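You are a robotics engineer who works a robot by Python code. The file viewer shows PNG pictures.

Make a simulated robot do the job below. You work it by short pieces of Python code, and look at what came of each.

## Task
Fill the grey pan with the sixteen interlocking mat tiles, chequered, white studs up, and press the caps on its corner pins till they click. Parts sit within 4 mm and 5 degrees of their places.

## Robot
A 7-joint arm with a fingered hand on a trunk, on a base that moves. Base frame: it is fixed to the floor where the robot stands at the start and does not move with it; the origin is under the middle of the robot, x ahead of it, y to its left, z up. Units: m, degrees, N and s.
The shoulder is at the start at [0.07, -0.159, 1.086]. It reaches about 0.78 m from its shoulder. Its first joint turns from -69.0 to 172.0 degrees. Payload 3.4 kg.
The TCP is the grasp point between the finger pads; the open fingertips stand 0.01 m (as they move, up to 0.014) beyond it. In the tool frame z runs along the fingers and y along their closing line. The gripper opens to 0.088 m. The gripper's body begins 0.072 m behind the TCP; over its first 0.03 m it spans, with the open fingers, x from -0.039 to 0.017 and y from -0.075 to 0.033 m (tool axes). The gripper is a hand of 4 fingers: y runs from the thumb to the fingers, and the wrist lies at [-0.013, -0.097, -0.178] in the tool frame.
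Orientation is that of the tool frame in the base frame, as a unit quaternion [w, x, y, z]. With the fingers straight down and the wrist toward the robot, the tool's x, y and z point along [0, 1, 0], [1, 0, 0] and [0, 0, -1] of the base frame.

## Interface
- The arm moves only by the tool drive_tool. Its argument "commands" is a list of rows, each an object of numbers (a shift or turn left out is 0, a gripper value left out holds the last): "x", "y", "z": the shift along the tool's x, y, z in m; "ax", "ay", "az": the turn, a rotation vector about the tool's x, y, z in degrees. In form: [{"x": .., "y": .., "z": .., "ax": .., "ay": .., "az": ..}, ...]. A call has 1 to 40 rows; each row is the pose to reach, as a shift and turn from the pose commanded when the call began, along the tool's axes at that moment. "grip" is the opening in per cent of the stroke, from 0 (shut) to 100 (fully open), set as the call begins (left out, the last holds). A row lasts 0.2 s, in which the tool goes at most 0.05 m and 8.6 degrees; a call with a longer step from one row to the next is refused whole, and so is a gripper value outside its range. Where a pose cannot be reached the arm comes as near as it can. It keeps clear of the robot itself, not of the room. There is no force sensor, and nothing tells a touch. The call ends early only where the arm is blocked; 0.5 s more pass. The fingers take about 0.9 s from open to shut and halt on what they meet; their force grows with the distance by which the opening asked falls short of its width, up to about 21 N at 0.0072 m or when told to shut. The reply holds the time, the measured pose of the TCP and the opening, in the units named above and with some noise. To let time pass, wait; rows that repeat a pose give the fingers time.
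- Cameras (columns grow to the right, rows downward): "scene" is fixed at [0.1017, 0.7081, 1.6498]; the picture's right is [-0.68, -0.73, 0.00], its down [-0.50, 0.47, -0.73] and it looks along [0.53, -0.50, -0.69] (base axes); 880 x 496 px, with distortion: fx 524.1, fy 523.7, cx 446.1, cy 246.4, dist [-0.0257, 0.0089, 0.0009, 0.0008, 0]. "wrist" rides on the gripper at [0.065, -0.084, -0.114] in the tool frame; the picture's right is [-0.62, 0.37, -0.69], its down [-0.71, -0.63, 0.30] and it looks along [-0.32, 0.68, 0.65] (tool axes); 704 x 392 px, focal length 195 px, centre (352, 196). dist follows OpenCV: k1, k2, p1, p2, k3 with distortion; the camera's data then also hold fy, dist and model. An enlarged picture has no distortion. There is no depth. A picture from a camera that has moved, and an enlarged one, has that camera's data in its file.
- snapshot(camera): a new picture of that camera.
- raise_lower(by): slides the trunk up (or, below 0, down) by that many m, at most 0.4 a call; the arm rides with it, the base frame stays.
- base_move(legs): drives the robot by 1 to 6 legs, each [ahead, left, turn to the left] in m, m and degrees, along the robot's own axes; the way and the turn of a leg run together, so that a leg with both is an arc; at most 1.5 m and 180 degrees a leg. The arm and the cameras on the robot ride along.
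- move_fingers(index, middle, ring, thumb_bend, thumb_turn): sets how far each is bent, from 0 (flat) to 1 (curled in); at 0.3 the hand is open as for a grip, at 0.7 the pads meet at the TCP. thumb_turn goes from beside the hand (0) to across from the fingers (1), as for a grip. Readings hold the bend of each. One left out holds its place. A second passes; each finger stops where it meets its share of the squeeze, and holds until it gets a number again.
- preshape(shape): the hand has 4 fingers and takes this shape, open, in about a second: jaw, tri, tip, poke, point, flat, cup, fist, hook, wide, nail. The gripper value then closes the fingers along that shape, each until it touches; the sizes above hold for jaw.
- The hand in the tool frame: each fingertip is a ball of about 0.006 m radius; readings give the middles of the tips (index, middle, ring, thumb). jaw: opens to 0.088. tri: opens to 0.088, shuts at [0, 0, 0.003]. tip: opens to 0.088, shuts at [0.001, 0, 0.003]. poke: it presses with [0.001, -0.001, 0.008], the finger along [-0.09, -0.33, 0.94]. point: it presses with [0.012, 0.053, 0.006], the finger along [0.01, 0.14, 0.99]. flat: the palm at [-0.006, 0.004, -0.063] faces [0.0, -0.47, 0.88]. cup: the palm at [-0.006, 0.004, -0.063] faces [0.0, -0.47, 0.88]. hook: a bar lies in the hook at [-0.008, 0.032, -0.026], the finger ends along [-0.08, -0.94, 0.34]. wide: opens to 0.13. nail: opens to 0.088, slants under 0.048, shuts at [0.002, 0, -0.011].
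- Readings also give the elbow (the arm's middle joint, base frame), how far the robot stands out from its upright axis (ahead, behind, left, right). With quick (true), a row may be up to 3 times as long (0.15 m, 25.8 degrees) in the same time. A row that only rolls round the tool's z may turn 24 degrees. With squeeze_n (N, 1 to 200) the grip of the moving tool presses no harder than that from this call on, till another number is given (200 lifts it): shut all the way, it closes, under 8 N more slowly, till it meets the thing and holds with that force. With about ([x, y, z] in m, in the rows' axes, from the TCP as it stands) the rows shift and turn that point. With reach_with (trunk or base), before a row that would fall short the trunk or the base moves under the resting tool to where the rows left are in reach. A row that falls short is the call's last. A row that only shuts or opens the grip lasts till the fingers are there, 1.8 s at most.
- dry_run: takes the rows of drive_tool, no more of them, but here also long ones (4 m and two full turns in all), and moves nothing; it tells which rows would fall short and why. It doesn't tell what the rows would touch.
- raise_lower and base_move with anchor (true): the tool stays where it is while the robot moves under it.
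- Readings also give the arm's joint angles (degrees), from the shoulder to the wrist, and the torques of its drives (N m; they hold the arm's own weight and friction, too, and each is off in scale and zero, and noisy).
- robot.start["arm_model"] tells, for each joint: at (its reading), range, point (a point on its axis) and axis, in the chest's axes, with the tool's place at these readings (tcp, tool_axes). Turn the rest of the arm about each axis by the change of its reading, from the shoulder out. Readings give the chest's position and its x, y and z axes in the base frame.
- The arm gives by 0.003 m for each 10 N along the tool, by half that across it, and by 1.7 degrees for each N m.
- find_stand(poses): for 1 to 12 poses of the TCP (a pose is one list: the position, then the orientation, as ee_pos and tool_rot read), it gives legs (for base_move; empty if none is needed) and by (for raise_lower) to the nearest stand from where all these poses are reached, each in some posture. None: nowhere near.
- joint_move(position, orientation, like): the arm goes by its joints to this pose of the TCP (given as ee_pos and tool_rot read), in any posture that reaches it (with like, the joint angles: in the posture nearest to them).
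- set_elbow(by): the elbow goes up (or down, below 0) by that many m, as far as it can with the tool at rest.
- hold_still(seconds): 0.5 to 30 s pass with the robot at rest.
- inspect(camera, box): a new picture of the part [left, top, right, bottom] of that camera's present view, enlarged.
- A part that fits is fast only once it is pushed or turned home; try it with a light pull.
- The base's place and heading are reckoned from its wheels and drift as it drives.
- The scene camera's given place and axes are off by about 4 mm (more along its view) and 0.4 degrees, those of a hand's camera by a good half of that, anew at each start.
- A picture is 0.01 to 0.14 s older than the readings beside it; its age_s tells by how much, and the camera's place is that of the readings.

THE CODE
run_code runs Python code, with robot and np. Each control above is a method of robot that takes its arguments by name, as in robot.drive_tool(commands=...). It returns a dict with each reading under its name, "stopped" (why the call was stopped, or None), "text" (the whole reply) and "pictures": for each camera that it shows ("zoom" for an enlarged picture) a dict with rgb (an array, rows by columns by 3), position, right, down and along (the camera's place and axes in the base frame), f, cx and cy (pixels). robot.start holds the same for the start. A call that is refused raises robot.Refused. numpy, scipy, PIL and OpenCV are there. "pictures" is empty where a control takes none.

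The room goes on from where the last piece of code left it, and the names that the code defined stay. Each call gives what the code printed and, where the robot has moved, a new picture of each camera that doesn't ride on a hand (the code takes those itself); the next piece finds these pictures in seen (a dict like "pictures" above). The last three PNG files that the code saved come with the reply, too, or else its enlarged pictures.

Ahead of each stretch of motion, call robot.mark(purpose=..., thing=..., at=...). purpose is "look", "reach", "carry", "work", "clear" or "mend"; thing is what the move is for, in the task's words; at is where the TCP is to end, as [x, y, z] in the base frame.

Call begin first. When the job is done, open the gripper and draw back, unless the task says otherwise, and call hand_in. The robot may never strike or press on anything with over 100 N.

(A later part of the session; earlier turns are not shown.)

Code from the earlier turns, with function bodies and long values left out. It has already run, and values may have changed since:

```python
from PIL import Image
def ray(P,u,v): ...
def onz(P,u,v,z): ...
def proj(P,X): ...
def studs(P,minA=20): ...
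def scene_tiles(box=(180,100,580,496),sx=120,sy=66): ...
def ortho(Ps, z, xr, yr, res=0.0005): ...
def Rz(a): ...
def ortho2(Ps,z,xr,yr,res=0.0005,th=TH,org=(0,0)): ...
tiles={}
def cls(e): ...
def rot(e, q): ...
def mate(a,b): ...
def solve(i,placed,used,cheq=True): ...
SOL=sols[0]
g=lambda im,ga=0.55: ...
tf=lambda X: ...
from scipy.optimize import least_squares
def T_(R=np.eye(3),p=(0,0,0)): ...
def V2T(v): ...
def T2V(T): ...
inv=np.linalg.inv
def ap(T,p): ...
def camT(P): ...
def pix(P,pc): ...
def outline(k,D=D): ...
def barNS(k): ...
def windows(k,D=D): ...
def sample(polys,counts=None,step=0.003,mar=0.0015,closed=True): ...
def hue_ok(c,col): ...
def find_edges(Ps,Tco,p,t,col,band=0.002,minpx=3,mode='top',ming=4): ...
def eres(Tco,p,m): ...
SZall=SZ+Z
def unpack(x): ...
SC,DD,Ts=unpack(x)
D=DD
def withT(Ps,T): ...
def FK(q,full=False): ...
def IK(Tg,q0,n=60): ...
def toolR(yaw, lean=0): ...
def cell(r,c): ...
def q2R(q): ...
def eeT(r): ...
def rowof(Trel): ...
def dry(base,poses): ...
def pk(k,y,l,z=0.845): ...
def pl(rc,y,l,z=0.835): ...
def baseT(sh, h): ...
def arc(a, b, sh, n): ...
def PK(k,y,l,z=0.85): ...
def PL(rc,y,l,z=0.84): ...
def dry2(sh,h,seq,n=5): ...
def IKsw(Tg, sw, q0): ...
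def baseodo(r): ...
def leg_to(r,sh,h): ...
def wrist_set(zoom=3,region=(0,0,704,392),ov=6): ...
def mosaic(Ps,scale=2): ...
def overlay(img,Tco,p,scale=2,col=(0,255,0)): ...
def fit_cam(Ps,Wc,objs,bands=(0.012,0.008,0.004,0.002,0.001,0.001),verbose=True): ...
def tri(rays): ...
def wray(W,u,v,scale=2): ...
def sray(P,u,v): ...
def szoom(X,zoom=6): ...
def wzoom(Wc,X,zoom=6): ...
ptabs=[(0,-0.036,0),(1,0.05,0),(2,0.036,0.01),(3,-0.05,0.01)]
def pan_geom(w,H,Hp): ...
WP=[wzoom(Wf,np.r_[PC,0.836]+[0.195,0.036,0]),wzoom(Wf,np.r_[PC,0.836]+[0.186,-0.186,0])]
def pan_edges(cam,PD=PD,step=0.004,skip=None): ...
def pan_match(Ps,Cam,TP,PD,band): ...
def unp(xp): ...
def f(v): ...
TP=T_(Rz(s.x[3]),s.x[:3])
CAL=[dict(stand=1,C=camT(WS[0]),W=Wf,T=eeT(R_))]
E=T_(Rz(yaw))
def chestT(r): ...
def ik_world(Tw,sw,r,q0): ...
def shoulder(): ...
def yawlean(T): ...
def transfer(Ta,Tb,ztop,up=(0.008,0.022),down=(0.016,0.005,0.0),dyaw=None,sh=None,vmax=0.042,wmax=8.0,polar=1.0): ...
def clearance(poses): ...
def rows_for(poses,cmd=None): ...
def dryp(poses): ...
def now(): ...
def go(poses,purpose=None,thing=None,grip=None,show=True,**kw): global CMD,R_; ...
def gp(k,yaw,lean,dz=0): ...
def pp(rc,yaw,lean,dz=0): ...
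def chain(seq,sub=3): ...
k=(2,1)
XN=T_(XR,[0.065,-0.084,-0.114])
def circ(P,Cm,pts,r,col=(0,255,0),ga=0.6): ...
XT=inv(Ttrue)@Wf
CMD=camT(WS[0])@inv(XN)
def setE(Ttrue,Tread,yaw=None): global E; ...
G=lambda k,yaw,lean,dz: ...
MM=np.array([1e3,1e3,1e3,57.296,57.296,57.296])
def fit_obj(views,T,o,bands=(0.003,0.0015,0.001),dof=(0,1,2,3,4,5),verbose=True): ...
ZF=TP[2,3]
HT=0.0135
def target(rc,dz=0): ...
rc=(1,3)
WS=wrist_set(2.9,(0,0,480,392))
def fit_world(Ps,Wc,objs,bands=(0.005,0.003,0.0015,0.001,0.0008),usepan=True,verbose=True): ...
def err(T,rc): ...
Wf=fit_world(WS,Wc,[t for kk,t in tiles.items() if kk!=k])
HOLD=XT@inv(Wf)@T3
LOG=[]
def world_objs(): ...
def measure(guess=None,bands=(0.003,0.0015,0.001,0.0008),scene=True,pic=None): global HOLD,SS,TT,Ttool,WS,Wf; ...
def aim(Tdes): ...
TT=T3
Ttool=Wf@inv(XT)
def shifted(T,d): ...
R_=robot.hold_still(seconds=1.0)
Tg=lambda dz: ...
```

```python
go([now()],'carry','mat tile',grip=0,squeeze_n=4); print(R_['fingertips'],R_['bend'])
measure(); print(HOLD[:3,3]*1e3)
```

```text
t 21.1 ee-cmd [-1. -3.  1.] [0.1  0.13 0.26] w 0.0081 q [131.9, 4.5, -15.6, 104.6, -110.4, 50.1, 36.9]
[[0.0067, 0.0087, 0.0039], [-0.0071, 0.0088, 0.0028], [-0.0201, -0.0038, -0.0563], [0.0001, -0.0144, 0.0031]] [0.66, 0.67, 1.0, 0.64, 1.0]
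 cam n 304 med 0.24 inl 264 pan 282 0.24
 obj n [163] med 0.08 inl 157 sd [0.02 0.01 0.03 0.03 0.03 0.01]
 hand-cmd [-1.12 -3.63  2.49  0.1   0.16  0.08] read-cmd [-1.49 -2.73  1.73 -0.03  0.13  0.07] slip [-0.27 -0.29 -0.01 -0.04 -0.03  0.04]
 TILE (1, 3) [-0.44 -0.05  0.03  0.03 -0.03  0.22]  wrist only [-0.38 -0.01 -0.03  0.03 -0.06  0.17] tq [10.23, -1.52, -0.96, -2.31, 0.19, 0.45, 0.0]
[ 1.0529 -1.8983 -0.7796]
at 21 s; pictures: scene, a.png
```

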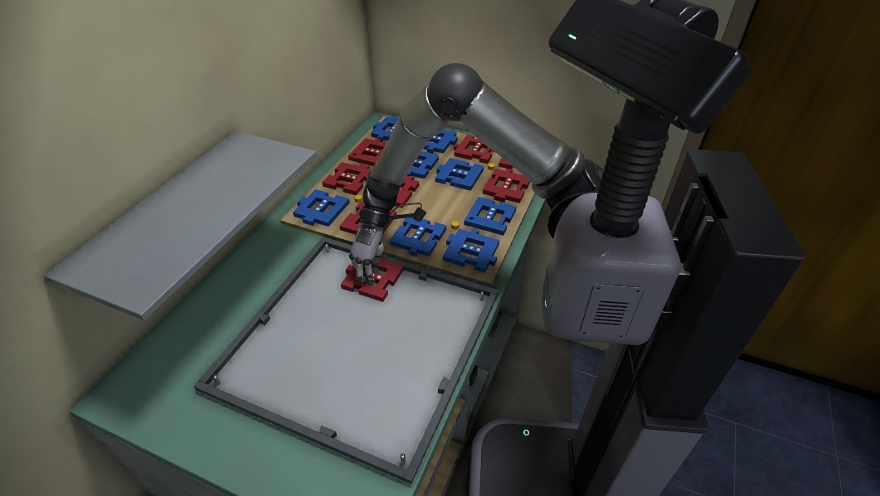

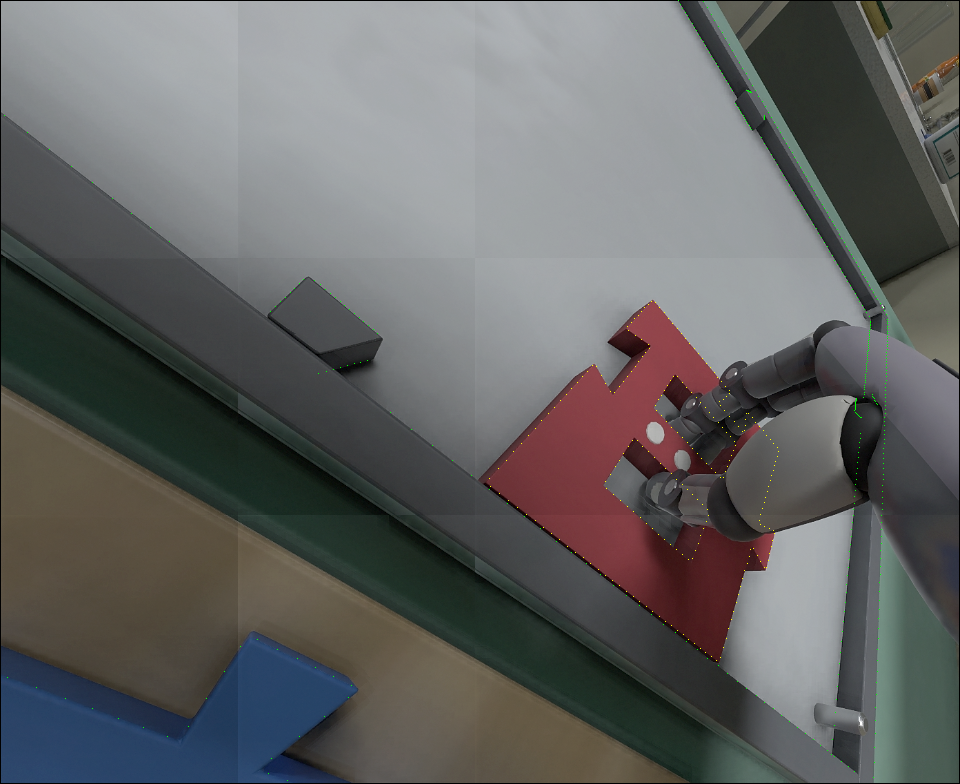

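```python
robot.mark(purpose='clear',thing='mat tile',at=[float(v) for v in CMD[:3,3]])
R_=robot.move_fingers(index=0.635,middle=0.645,thumb_bend=0.61); print(R_['fingertips'],R_['bend'],R_['grip_width'],R_['shape'])
measure()
Image.fromarray(g(wzoom(Wf,TT[:3,3],5)['rgb'],0.6)).save('a.png')
```

```text
[[0.0066, 0.0119, 0.0039], [-0.0071, 0.0098, 0.0031], [-0.021, -0.004, -0.0553], [0.0005, -0.0191, 0.0029]] [0.63, 0.67, 1.0, 0.61, 1.0] 0.0166 fingers
 cam n 299 med 0.26 inl 254 pan 277 0.24
 obj n [162] med 0.09 inl 157 sd [0.02 0.01 0.03 0.03 0.03 0.01]
 hand-cmd [-1.41 -4.06  2.99 -0.03  0.15  0.12] read-cmd [-1.79 -3.2   2.15 -0.15  0.13  0.1 ] slip [0.44 0.38 0.51 0.05 0.16 0.05]
 TILE (1, 3) [-0.53 -0.05  0.04  0.   -0.    0.23]  wrist only [-0.44  0.02 -0.06  0.02 -0.05  0.18] tq [10.69, -1.5, -0.15, -2.41, 0.33, 0.73, 0.03]
at 23 s; pictures: scene, a.png
```

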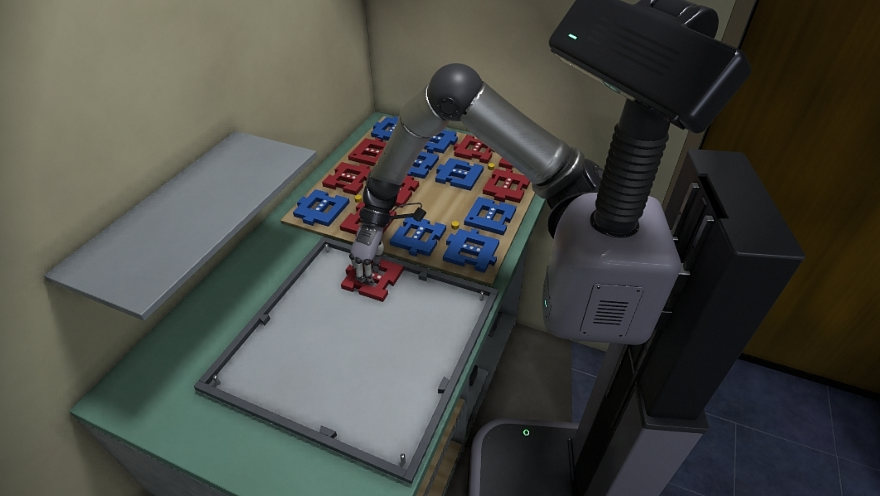

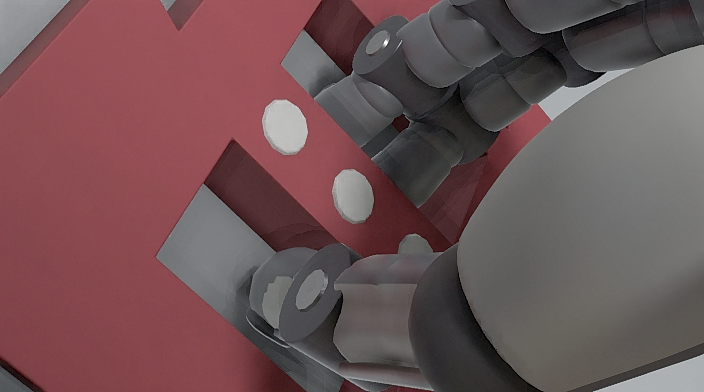

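```python
tiles[k]['T']=TT.copy(); tiles[k]['rc']=rc; prev=k
rc=(0,3); k=SOL[rc][0]; lean=-3
G=lambda k,yaw,lean,dz:T_(toolR(yaw,lean),tiles[k]['T'][:3,3]+[0,0,dz]+toolR(yaw)@[0,-0.0012,0])
P=transfer(now(),G(k,0,lean,0.016),0.875,up=(0.006,0.018),down=(0.008,0.002,0)); print(len(P),dryp(P),clearance(P))
go(P[:2],'clear','mat tile',show=False)
go(P[2:],'reach','mat tile',grip=22,squeeze_n=6); print(R_['shape'],R_['fingertips'],R_['bend'])
def look():
    global WS,Wf,Ttool
    WS=wrist_set(2.9,(0,0,480,392))
    Wf=fit_world(WS,E@camT(WS[0])@inv(XN)@XT,[t for t in tiles.values() if not t.get('held')],bands=(0.005,0.003,0.0015,0.001)); Ttool=Wf@inv(XT)
    print(' hand-cmd',(T2V(inv(now())@Ttool)*MM).round(2),'table',((Ttool[:3,3]-now()[:3,3])*1e3).round(2),'read-cmd',(T2V(inv(CMD)@camT(WS[0])@inv(XN))*MM).round(2))
    LOG.append(dict(cmd=CMD.copy(),E=E.copy(),C=camT(WS[0]),W=Wf,r={a:b for a,b in R_.items() if a!='pictures'}))
def check(kk,pic=False):
    t=tiles[kk]; S=[szoom(t['T'][:3,3],6)]
    T=t['T'].copy()
    if 'rc' in t:
        e=err(T,t['rc']); T=T_(Rz(np.radians(e[5]))@target(t['rc'])[:3,:3],np.r_[T[:2,3],ZF+HT])
    T=fit_obj([(S,SC)],T,t,bands=(0.003,0.0015,0.001,0.0006),dof=(0,1,5),verbose=False)
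    m=find_edges(S,inv(SC)@T,t['p'],t['t'],t['col'],0.0006); r=eres(inv(SC)@T,t['p'],m)
    print('placed',t.get('rc'),err(T,t['rc'])[[0,1,5]] if 'rc' in t else (T2V(inv(t['T'])@T)*MM).round(2),'n',len(r),'med',np.median(np.abs(r)).round(2))
    if len(r)>60: t['T']=T
    return S[0]
S_=check(prev); look()
Image.fromarray(g(S_['rgb'],0.7)).save('a.png')
```

```text
17 every row is in reach 0.0975650696750743
t 27.2 ee-cmd [-3.7 -1.3 -0.1] [-0.1  -0.2  -0.12] w 0.0189 q [148.5, 20.2, -72.9, 144.3, -72.3, 56.2, 26.5]
tri [[0.0067, 0.0159, 0.0033], [-0.0079, 0.017, 0.0028], [-0.0209, -0.0066, -0.0459], [0.0, -0.0175, 0.0031]] [0.61, 0.61, 0.95, 0.62, 1.0]
placed (1, 3) [-0.81  0.72  0.1 ] n 244 med 0.05
 cam n 2290 med 0.18 inl 2114 pan 98 0.22
 hand-cmd [-2.85 -1.44  1.02 -0.07 -0.18 -0.19] table [-1.44 -2.8  -1.16] read-cmd [-4.06 -2.12 -0.08 -0.07 -0.12 -0.28]
at 27 s; pictures: scene, a.png
```

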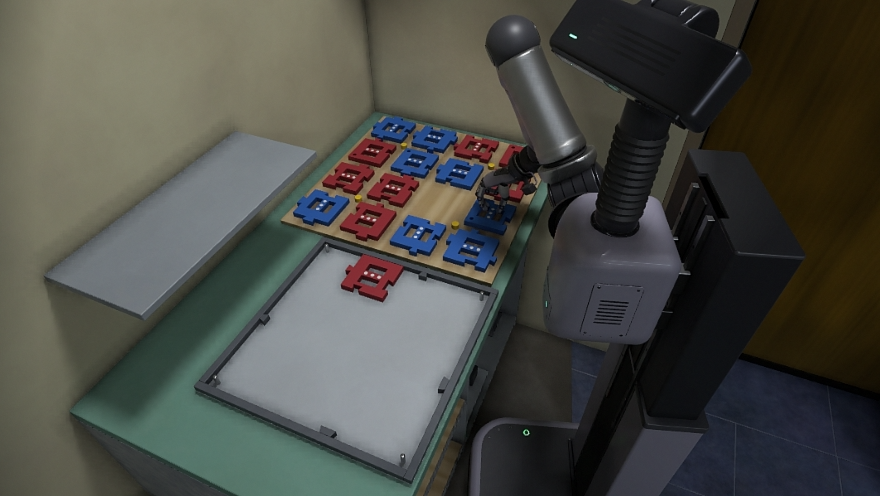

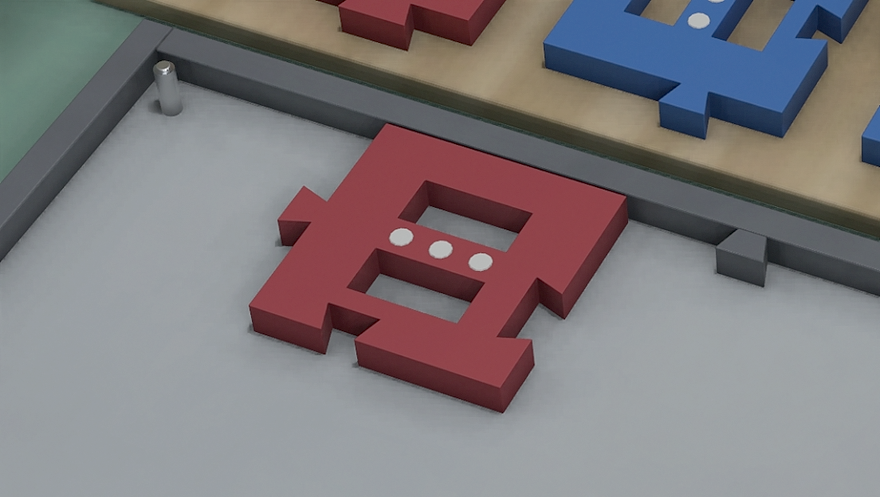

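```python
def ray_of(P,Cm,u,v): return Cm[:3,3],Cm[:3,:3]@[(u+.5-P['cx'])/P['f'],(v+.5-P['cy'])/P['f'],1]
Wf0=CAL[0]['W']
X,e=tri([ray_of(WP[1],Wf0,360,174),ray_of(S_,SC,164.5,66)]); print('pin top',(ap(inv(TP),X)*1e3).round(2),np.array(e)*1e3)
# hole size from the wrist pictures of the tile under the hand
def circle(c,r,n=40,cw=True):
    a=np.linspace(0,2*np.pi,n,endpoint=False); p=np.stack([np.cos(a),np.sin(a),0*a],1); t=np.stack([np.sin(a),-np.cos(a),0*a],1)*(1 if cw else -1)
    return np.array(c)+r*p,t
for kk in [(3,1),(1,2),(3,3),(0,2)]:
    h=[h for h in tiles[kk]['info']['holes'] if abs(h[0])>25][0]; c=np.array([-np.sign(h[0]),-np.sign(h[1]),0])*0.036; tiles[kk]['hole']=c
    for Ps,Cm in ((SZall,SC),(WS,Wf)):
        p,t=circle(c,0.005,60,False); Tco=inv(Cm)@tiles[kk]['T']; m=find_edges(Ps,Tco,p,t,tiles[kk]['col'],0.001)
        if len(m[0])>25:
            s=least_squares(lambda v:eres(Tco,circle([v[0],v[1],0],v[2],60,False)[0],m),[c[0],c[1],0.005],loss='cauchy',f_scale=0.3,x_scale=1e-3); print(kk,len(m[0]),(s.x*1e3).round(2))
Image.fromarray(g(WP[1]['rgb'][140:250,290:410],0.6)).resize((960,880),Image.BICUBIC).save('a.png')
print(np.linalg.norm(X-Wf0[:3,3]),ap(inv(Wf0),X),WP[1]['f'])
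```

```text
pin top [ 185.63 -186.39   22.  ] [0.1696 0.1696]
(3, 1) 60 [36.03 35.97  4.87]
(3, 1) 60 [36.14 36.03  4.91]
(1, 2) 60 [ 36.02 -35.98   4.94]
(3, 3) 60 [ 35.95 -36.09   4.97]
(0, 2) 60 [36.03 36.01  4.95]
(0, 2) 52 [36.04 35.95  4.71]
0.3655778061996884 [-0.1642 -0.0931  0.313 ] 1166.7
at 27 s; pictures: a.png
```

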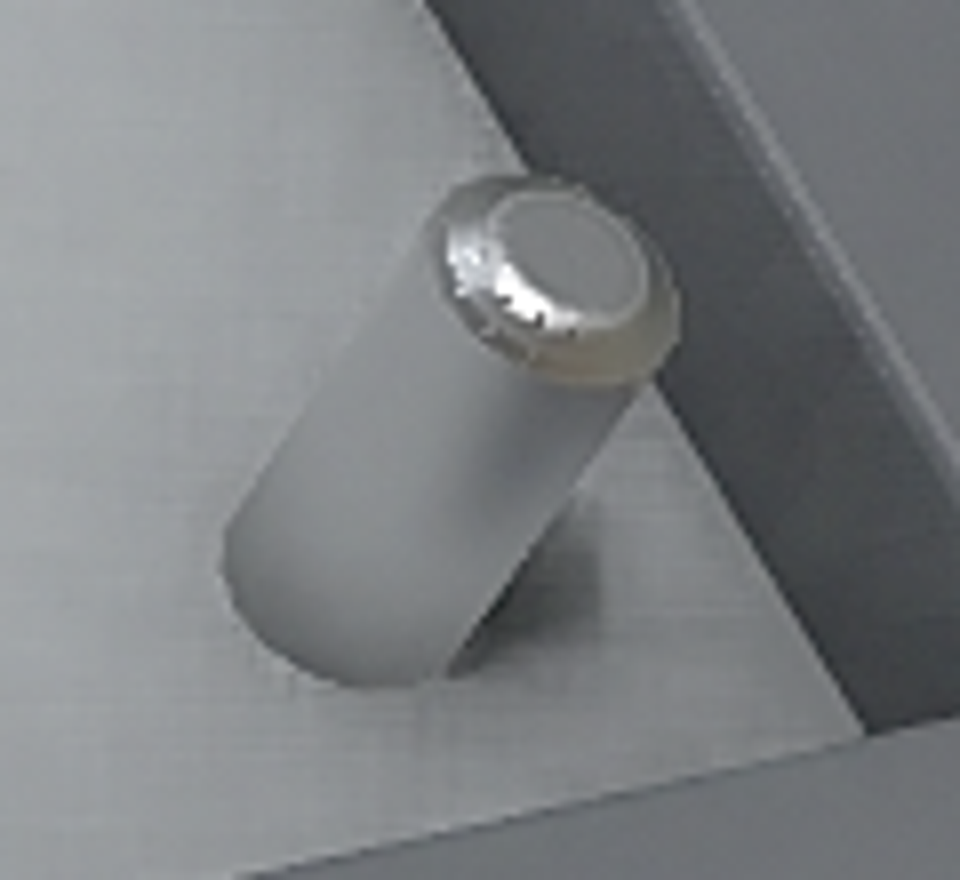

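```python
from scipy.optimize import minimize
def sdist(pts,poly):
    a=poly;b=np.roll(poly,-1,0);ab=b-a;d=pts[:,None]-a[None]; t=np.clip((d*ab).sum(2)/(ab*ab).sum(1),0,1); ds=np.linalg.norm(d-t[...,None]*ab,axis=2).min(1)
    cr=((a[None,:,1]>pts[:,None,1])!=(b[None,:,1]>pts[:,None,1]))&(pts[:,None,0]<a[None,:,0]+(pts[:,None,1]-a[None,:,1])*ab[None,:,0]/(ab[None,:,1]+1e-15))
    return np.where(cr.sum(1)%2==1,-ds,ds)
def pan_poly():
    pts=[];w=0.2005
    for s_,o,e in ptabs:
        n=Rz(-s_*np.pi/2)@[1,0,0]; t=Rz(-s_*np.pi/2)@[0,-1,0]; nk=0.0108+e;hd=0.0189+e
        pts+=[w*n-w*t,w*n+(o-nk/2)*t,(w-.01208)*n+(o-hd/2)*t,(w-.01208)*n+(o+hd/2)*t,w*n+(o+nk/2)*t]
    return ap(TP,np.array(pts))[:,:2]
PINS={(r_,c_):ap(TP,[0.186*(1 if r_==0 else -1),0.186*(1 if c_==0 else -1),0.0228]) for r_ in (0,3) for c_ in (0,3)}
def gaps(T,kk,rc,dz=0):
    po=ap(T,outline(kk,D)+[0,0,dz])[:,:2]; out={}
    if 0 in rc or 3 in rc:
        pp_=pan_poly(); out['pan']=min((-sdist(po,pp_)).min(),sdist(pp_,po).min())
    for k2,t in tiles.items():
        if k2!=kk and 'rc' in t and max(abs(t['rc'][0]-rc[0]),abs(t['rc'][1]-rc[1]))==1:
            p2=ap(t['T'],outline(k2,D))[:,:2]; out[t['rc']]=min(sdist(po,p2).min(),sdist(p2,po).min())
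    if rc in PINS: out['pin']=0.001-np.linalg.norm(ap(T,tiles[kk]['hole']+[0,0,dz])[:2]-PINS[rc][:2])
    return out
def offT(rc,v,dz=0):
    T=target(rc,dz); return T_(Rz(np.radians(v[2]))@T[:3,:3],T[:3,3]+[v[0]*1e-3,v[1]*1e-3,0])
def best_offset(kk,rc,lam=0.12):
    def cost(v):
        gg=np.array(list(gaps(offT(rc,v),kk,rc).values())+[0.002])*1e3
        return np.log(np.exp(-gg*10).sum())/10+lam*(v[0]**2+v[1]**2+v[2]**2)
    s=minimize(cost,np.zeros(3),method='Nelder-Mead',options=dict(initial_simplex=np.vstack([np.zeros(3),0.3*np.eye(3)]),xatol=0.01,fatol=0.002))
    return s.x
fg=lambda d:{a:round(float(b)*1e3,2) for a,b in d.items()}
OFF=best_offset(k,rc); print(OFF,fg(gaps(offT(rc,OFF),k,rc)),fg(gaps(target(rc),k,rc)))
def fix(Tdes): return now()@inv(Ttool)@Tdes
def grasp(yaw,lean,dz=0.0001):
    global HOLD
    h=(inv(tiles[k]['T'])@Ttool)[2,3]
    go([fix(G(k,yaw,lean,z)) for z in (h*0.62,h*0.25,dz)],'reach','mat tile',show=False); tq=R_['joint torques']
    go([now()],grip=0,squeeze_n=6); print(R_['fingertips'],R_['bend'],tq)
    HOLD=inv(G(k,yaw,lean,dz))@tiles[k]['T']; tiles[k]['held']=True
tq0=R_['joint torques']; grasp(0,lean); print(tq0)
look(); Tk=fit_obj([(WS,Wf)],tiles[k]['T'],tiles[k]); print('tile moved',(T2V(inv(tiles[k]['T'])@Tk)*MM).round(2)); Hn=inv(Ttool)@Tk; print(Hn[:3,3]*1e3,HOLD[:3,3]*1e3)
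Image.fromarray(g(wzoom(Wf,Tk[:3,3],4)['rgb'],0.6)).save('a.png')
```

```text
[-0.1648  0.5357 -0.362 ] {'pan': 0.7, (1, 3): 0.41, 'pin': 0.5} {'pan': 0.85, (1, 3): -0.38, 'pin': 1.0}
t 29.2 ee-cmd [-3.3  1.  -0.7] [-0.12 -0.29  0.2 ] w 0.0114 q [147.3, 23.0, -69.8, 143.6, -68.0, 55.6, 23.8]
[[0.0078, 0.0102, 0.0027], [-0.0074, 0.0101, 0.0032], [-0.0209, -0.0066, -0.0459], [0.0004, -0.0149, 0.0029]] [0.66, 0.66, 0.95, 0.64, 1.0] [3.52, -3.68, -1.47, -0.54, 0.03, -0.03, -0.04]
[3.75, -4.96, -1.79, -1.61, 0.39, 0.53, -0.03]
 cam n 2120 med 0.18 inl 1954 pan 36 0.13
 hand-cmd [-2.78  1.76  0.43 -0.15 -0.19  0.27] table [ 1.75 -2.76 -0.58] read-cmd [-3.97  0.55 -0.1  -0.13 -0.17  0.26]
 obj n [109] med 0.15 inl 98 sd [0.04 0.02 0.07 0.07 0.05 0.02]
tile moved [-0.23  0.32  0.56  0.13  0.24  0.02]
[ 0.2131 -2.2085  0.1408] [-0.0052  1.2     0.0999]
at 29 s; pictures: scene, a.png
```

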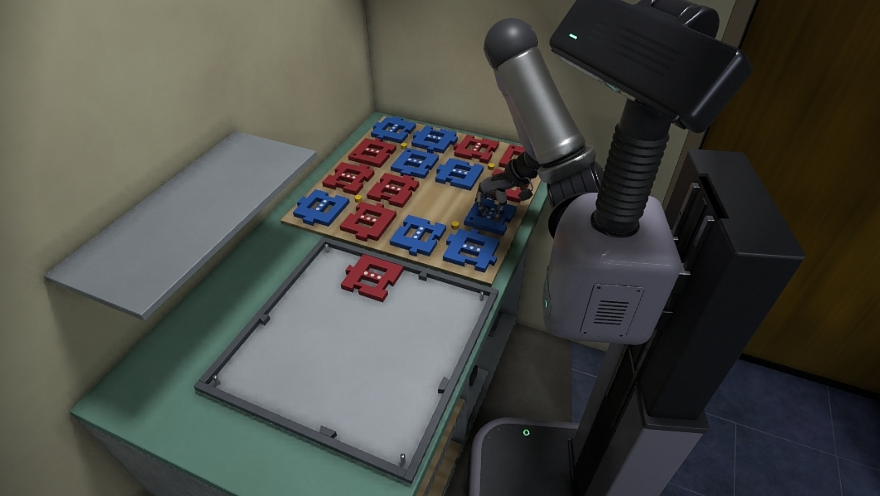

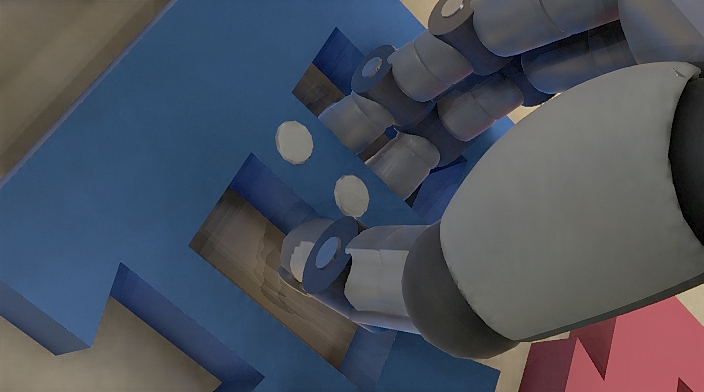

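```python
def force(q,dtau):
    T,pts,axs=FK(q,True); J=np.cross(axs,T[:3,3]-pts); w=np.array([1,1,1,1.5,4,4,4.])
    F=np.linalg.lstsq(J*w[:,None],-np.array(dtau)*w,rcond=None)[0]; return (T[:3,:3].T@F).round(1),(J@F+dtau).round(2)
print('pick1 down',force([144.2,19.9,-50.2,125.7,-60.6,37.1,36.6],np.array([4.16,-3.27,-1.12,-1.32,0.07,-0.21,-0.04])-[6.31,-5.02,-1.54,-2.54,0.44,0.53,-0.01]))
print('pick1 shut',force([144.2,19.9,-50.2,125.7,-60.6,37.1,36.6],np.array([4.88,-3.77,-1.63,-0.65,-0.04,-0.09,-0.01])-[6.31,-5.02,-1.54,-2.54,0.44,0.53,-0.01]))
q=R_['joint angles']
print('pick2 down',force(q,np.array([3.52,-3.68,-1.47,-0.54,0.03,-0.03,-0.04])-tq0)); print('pick2 shut',force(q,np.array(R_['joint torques'])-tq0))
Image.fromarray(g(szoom(Tk[:3,3]+[0,0,0.01],6)['rgb'],0.55)[150:370,280:600]).resize((1280,880),Image.BICUBIC).save('a.png')
Image.fromarray(g(wzoom(Wf,Tk[:3,3],6)['rgb'],0.55)).resize((1408,784),Image.BICUBIC).save('b.png')
```

```text
pick1 down (array([ 0.1, -0.1, -8.2]), array([ 0.09, -0.04,  0.06, -0.18, -0.09, -0.04,  0.04]))
pick1 shut (array([-0.9,  3.4, -2.9]), array([ 0.08,  0.08, -0.02, -0.1 , -0.05, -0.01,  0.03]))
pick2 down (array([-1. ,  1.2, -4.3]), array([ 0.61,  0.16, -0.06, -0.02, -0.01, -0.04,  0.01]))
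pick2 shut (array([-1.7,  1.5, -1.4]), array([ 0.19,  0.06, -0.03, -0.01, -0.01, -0.01, -0.02]))
at 29 s; pictures: a.png, b.png
```

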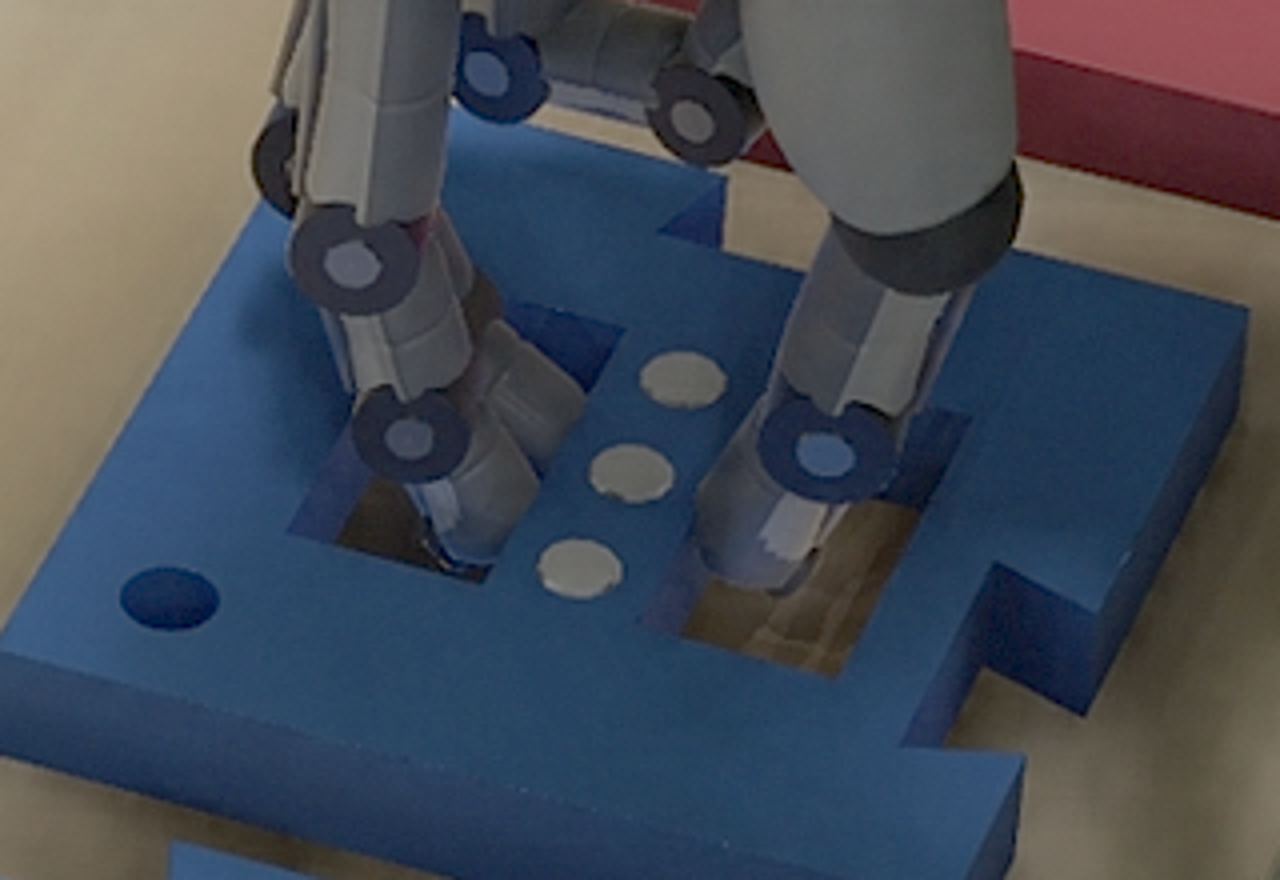

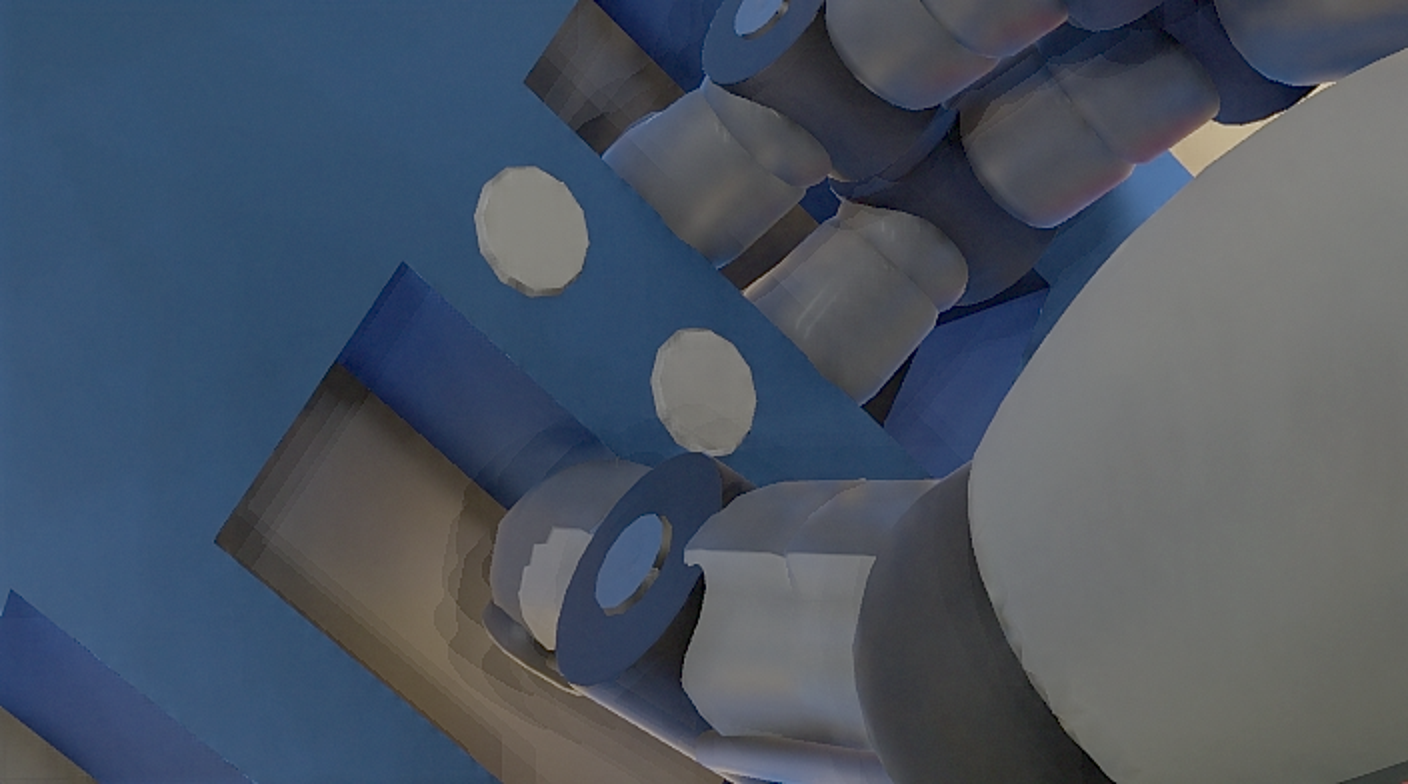

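```python
E=T_(p=[0,-0.0033,-0.0018])@E
HOLD[:3,3]=Hn[:3,3]
def carry(dz,ztop=0.885,dyaw=None,run=True,**kw):
    P=transfer(now(),offT(rc,OFF,dz)@inv(HOLD),ztop,down=(0.008,0.0025,0),dyaw=dyaw,**kw); d=dryp(P); print(len(P),d,round(clearance(P),3))
    if run:
        assert d.startswith('every'); go(P,'carry','mat tile')
    return P
P=carry(0.0275,0.88)
print(R_['fingertips']); measure(); print(HOLD[:3,3]*1e3, fg(gaps(TT,k,rc,-HT)))
```

```text
19 every row is in reach 0.023
t 33.6 ee-cmd [0.  4.1 1.7] [-0.11  0.26  0.27] w 0.0115 q [119.4, -12.9, -6.5, 68.6, -25.1, -67.5, 128.8]
[[0.0068, 0.0097, 0.0027], [-0.0071, 0.0114, 0.0036], [-0.0207, -0.0033, -0.0546], [-0.0012, -0.0148, 0.0017]]
 cam n 2825 med 0.16 inl 2632 pan 145 0.27
 obj n [140] med 0.08 inl 136 sd [0.02 0.01 0.03 0.03 0.03 0.01]
 hand-cmd [ 1.29 -0.84 -0.04 -0.15  0.23  0.09] read-cmd [ 0.29  4.91  0.78 -0.23  0.24  0.09] slip [ 1.66 -0.8  -0.63 -0.65  0.45  1.11]
 TILE (0, 3) [ 0.32 -0.29 26.97  0.31  0.42  0.65]  wrist only [ 0.39 -0.21 27.15  0.43  0.37  0.65] tq [13.69, 0.09, -2.05, -4.35, -0.24, -0.01, 0.06]
[-0.6211 -0.5487  0.7276] {'pan': 0.08, (1, 3): -1.17, 'pin': 0.35}
at 34 s; pictures: scene, a.png
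```

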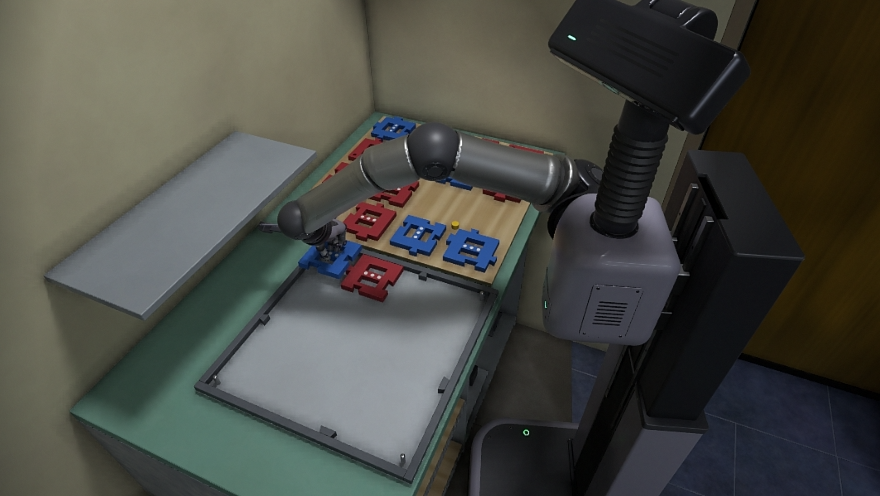

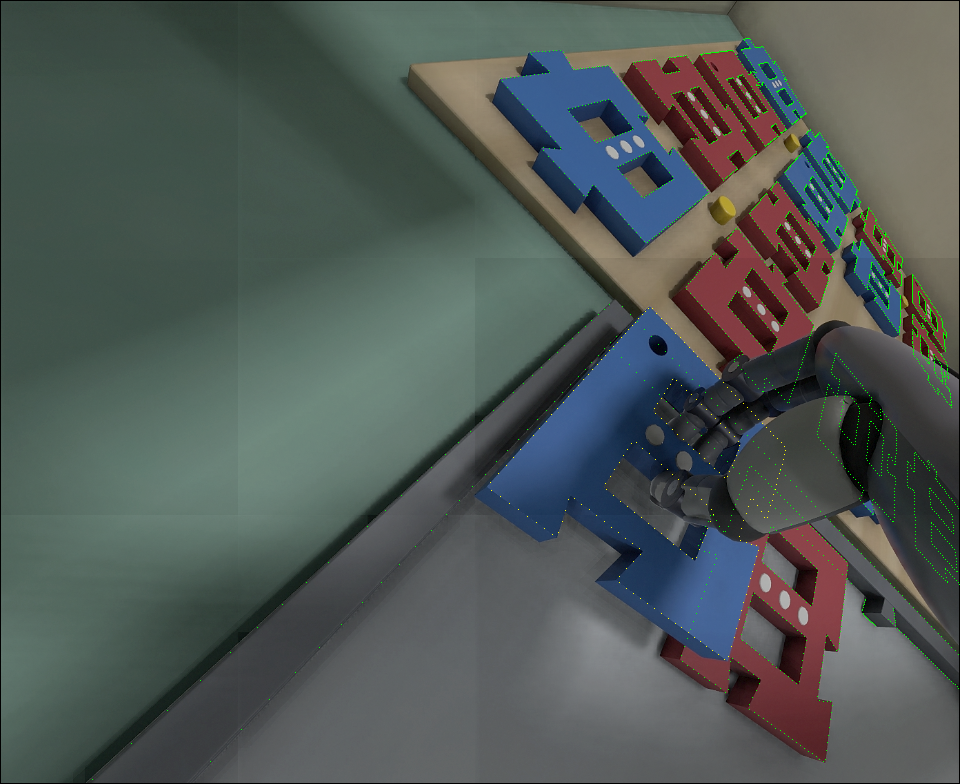

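```python
def step(dzs,off=None,**kw):
    off=OFF if off is None else off
    go([aim(offT(rc,off,z)) for z in dzs],'carry','mat tile',**kw); measure(); print(' gaps',fg(gaps(TT,k,rc,-HT)),'aim',np.round(off,2))
step([0.0245,0.020,0.017,0.016])
```

```text
t 34.9 ee-cmd [-0.2  2.7  1. ] [-0.17  0.11  0.19] w 0.0117 q [117.5, -13.4, -7.0, 67.7, -24.7, -67.3, 130.3]
 cam n 2836 med 0.17 inl 2661 pan 112 0.32
 obj n [139] med 0.07 inl 135 sd [0.02 0.01 0.02 0.03 0.03 0.01]
 hand-cmd [ 0.82 -0.67  0.86 -0.2   0.05  0.06] read-cmd [-0.4   4.09  2.55 -0.23  0.11  0.13] slip [-0.02 -0.01  0.13  0.1   0.01  0.32]
 TILE (0, 3) [-0.63  0.4  15.22 -0.04  0.09 -0.02]  wrist only [-0.59  0.45 15.3   0.02  0.05 -0.02] tq [13.83, 0.88, -2.11, -4.21, -0.29, -0.09, 0.03]
 gaps {'pan': 1.23, (1, 3): 0.2, 'pin': 0.24} aim [-0.16  0.54 -0.36]
at 35 s; pictures: scene, a.png
```

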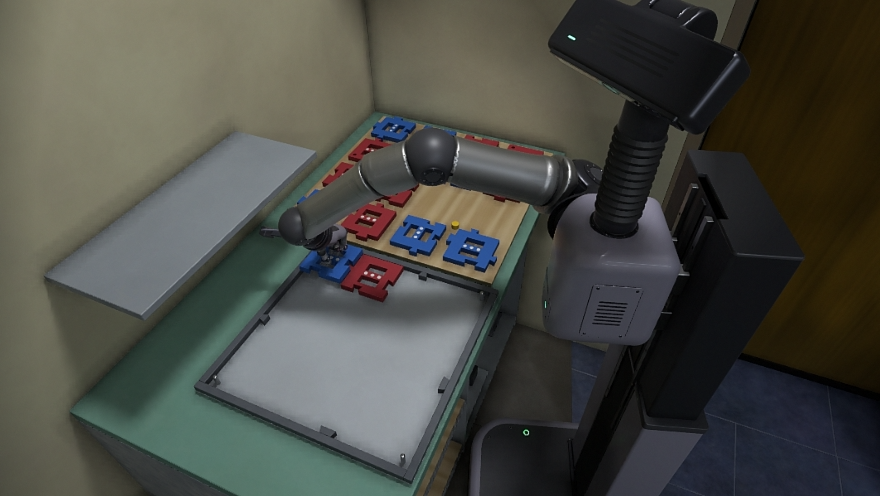

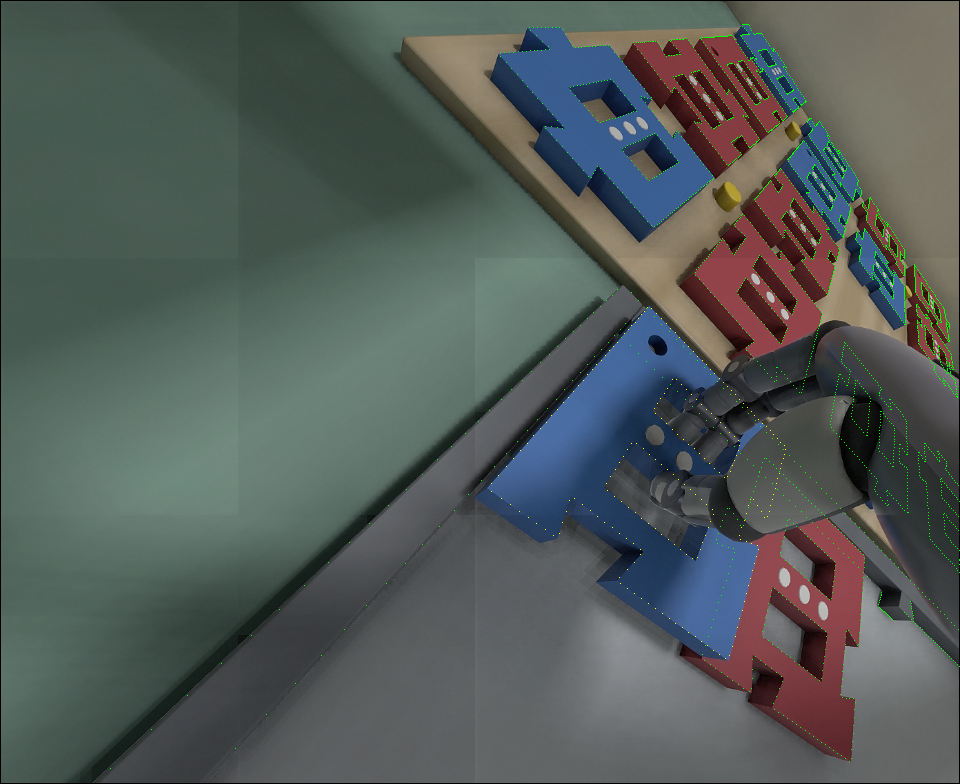

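```python
step([0.0135,0.011,0.008],off=np.array([-0.35,0.5,-0.2]))
```

```text
t 36.2 ee-cmd [-0.4  4.3  1.3] [-0.29 -0.11 -0.01] w 0.0116 q [116.4, -13.4, -7.2, 67.1, -24.7, -67.0, 130.6]
 cam n 2823 med 0.17 inl 2640 pan 110 0.39
 obj n [145] med 0.09 inl 141 sd [0.02 0.01 0.02 0.03 0.03 0.01]
 hand-cmd [ 1.03 -0.75  0.49 -0.22 -0.06 -0.12] read-cmd [-0.4   6.22  0.01 -0.23 -0.13 -0.1 ] slip [-0.04  0.03  0.03 -1.33  0.07 -0.24]
 TILE (0, 3) [-0.14  0.64  8.42  0.04  1.45 -0.27]  wrist only [-0.1   0.7   8.49  0.12  1.39 -0.28] tq [14.04, 0.02, -2.13, -4.27, -0.3, -0.04, 0.05]
 gaps {'pan': 1.12, (1, 3): 0.47, 'pin': 0.18} aim [-0.35  0.5  -0.2 ]
at 36 s; pictures: scene, a.png
```

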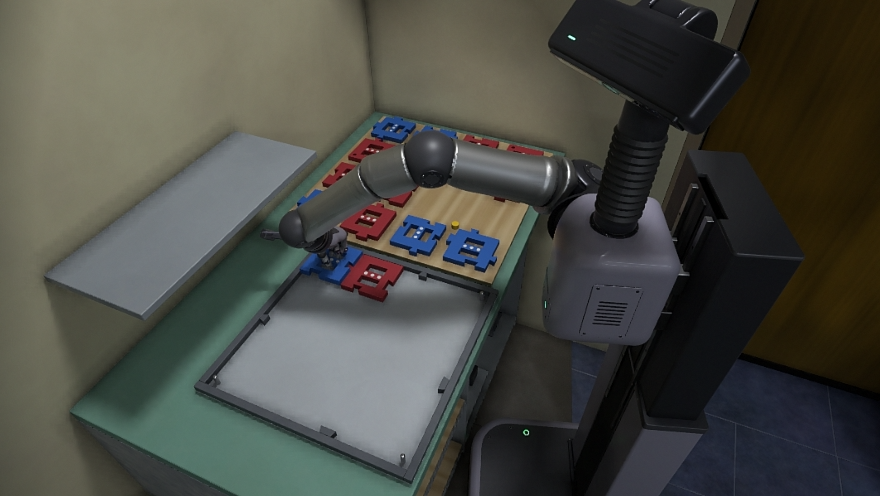

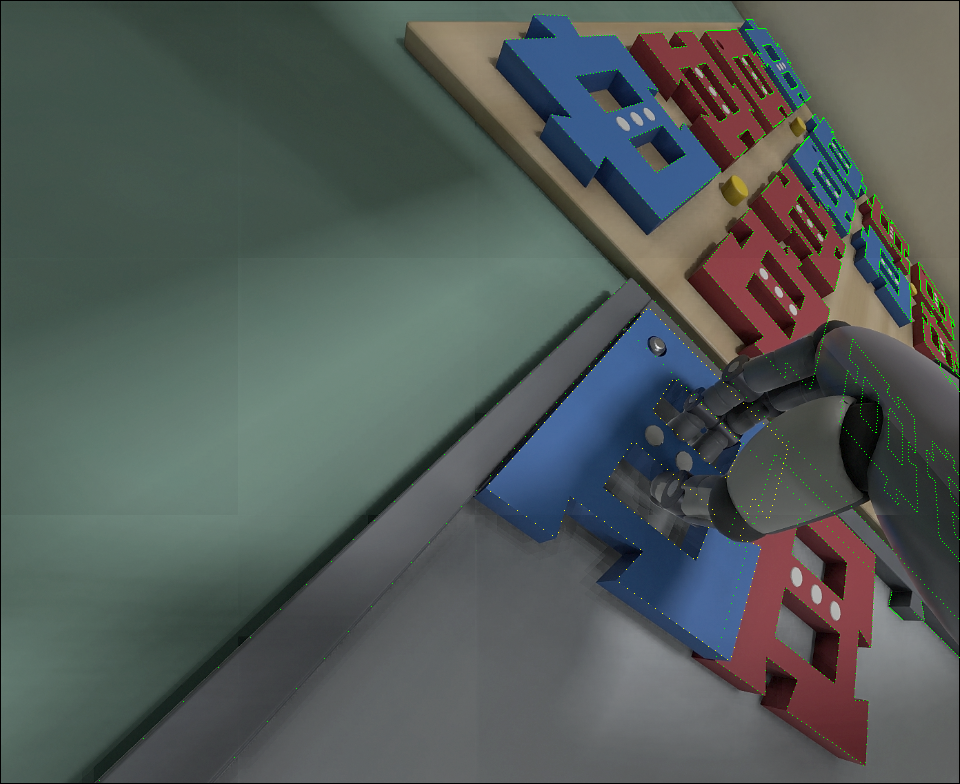

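```python
check((2,1))
step([0.005,0.002,0.0002],off=np.array([-0.05,0.1,0])); check((2,1)); print(R_['bend'],R_['fingertips'])
```

```text
placed (1, 3) [-0.72  0.66  0.09] n 237 med 0.09
t 37.2 ee-cmd [-0.1  2.8 -0.9] [-0.02  0.01  0.15] w 0.011 q [116.2, -14.1, -7.7, 68.5, -24.9, -64.2, 132.5]
 cam n 2731 med 0.18 inl 2482 pan 103 1.05
 obj n [149] med 0.12 inl 141 sd [0.02 0.01 0.03 0.04 0.03 0.01]
 hand-cmd [ 1.21 -1.18 -0.3   0.03  0.16  0.09] read-cmd [-0.6   4.85  1.31 -0.08  0.16  0.06] slip [-0.16  0.1   0.   -1.34 -0.26  0.11]
 TILE (0, 3) [ 0.19  0.73  1.03 -0.01  1.11 -0.08]  wrist only [ 0.22  0.78  1.09  0.03  1.06 -0.08] tq [12.19, 0.18, -1.9, -3.87, 0.03, -0.01, 0.03]
 gaps {'pan': 0.86, (1, 3): 0.38, 'pin': 0.31} aim [-0.05  0.1   0.  ]
placed (1, 3) [-0.25  0.39  0.25] n 241 med 0.17
[0.67, 0.66, 1.0, 0.64, 1.0] [[0.0068, 0.0097, 0.0027], [-0.007, 0.0105, 0.0032], [-0.0207, -0.0033, -0.0546], [-0.0005, -0.0134, 0.0035]]
at 37 s; pictures: scene, a.png
```

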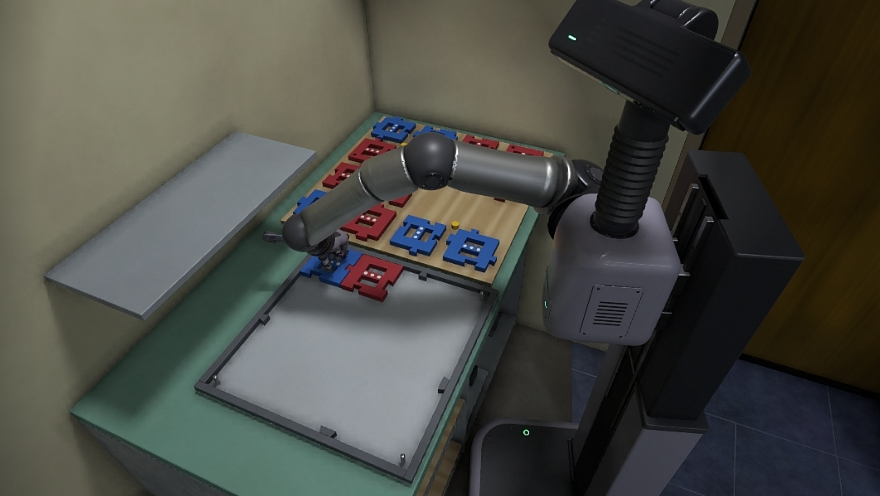

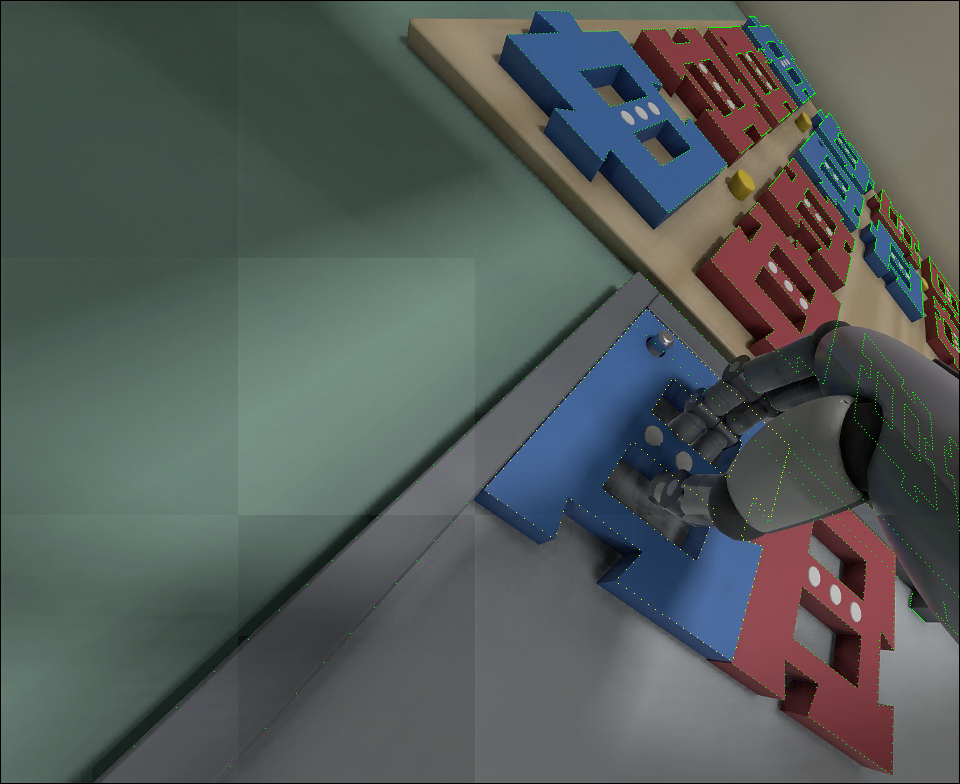

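```python
T_a=T_(TT[:3,:3],offT(rc,[0,0.0,0],-0.0002)[:3,3])
go([aim(T_a)],'carry','mat tile'); measure(); print(R_['bend'])
def release():
    global R_
    b=R_['bend']; robot.mark(purpose='clear',thing='mat tile',at=[float(v) for v in CMD[:3,3]])
    R_=robot.move_fingers(index=b[0]-0.02,middle=b[1]-0.015,thumb_bend=b[3]-0.035); print('released',R_['bend'],R_['fingertips'])
release(); measure(); check((2,1))
```

```text
t 37.5 ee-cmd [ 0.2  2.  -2.1] [-0.02  0.01  0.15] w 0.011 q [116.1, -14.1, -7.8, 68.4, -24.9, -64.3, 132.4]
 cam n 2727 med 0.2 inl 2470 pan 102 1.18
 obj n [149] med 0.14 inl 143 sd [0.02 0.01 0.03 0.04 0.03 0.01]
 hand-cmd [ 1.59 -1.62 -1.25 -0.04  0.13  0.12] read-cmd [-0.33  4.22  0.21 -0.11  0.12  0.06] slip [-0.01  0.03  0.05  0.04  0.06  0.03]
 TILE (0, 3) [ 0.34  0.44  0.83 -0.    1.1  -0.09]  wrist only [ 0.37  0.47  0.91  0.03  1.06 -0.09] tq [11.9, 0.83, -1.77, -3.49, 0.02, 0.16, -0.02]
[0.67, 0.66, 1.0, 0.64, 1.0]
released [0.65, 0.65, 1.0, 0.6, 1.0] [[0.008, 0.0122, 0.0028], [-0.007, 0.0115, 0.0037], [-0.0207, -0.0033, -0.0546], [-0.0016, -0.0195, 0.0026]]
 cam n 2733 med 0.19 inl 2515 pan 98 1.01
 obj n [152] med 0.13 inl 145 sd [0.02 0.01 0.03 0.04 0.03 0.01]
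 hand-cmd [ 1.07 -1.71 -1.19 -0.08  0.14  0.13] read-cmd [-0.74  4.13  0.31 -0.17  0.14  0.1 ] slip [0.21 0.42 0.3  0.01 0.12 0.02]
 TILE (0, 3) [ 0.25  0.34  1.01  0.08  1.08 -0.08]  wrist only [ 0.26  0.33  1.04  0.08  1.05 -0.08] tq [11.91, 1.07, -2.49, -3.3, -0.22, 0.06, 0.05]
placed (1, 3) [-0.6   0.64 -0.  ] n 242 med 0.08
at 38 s; pictures: scene, a.png
```

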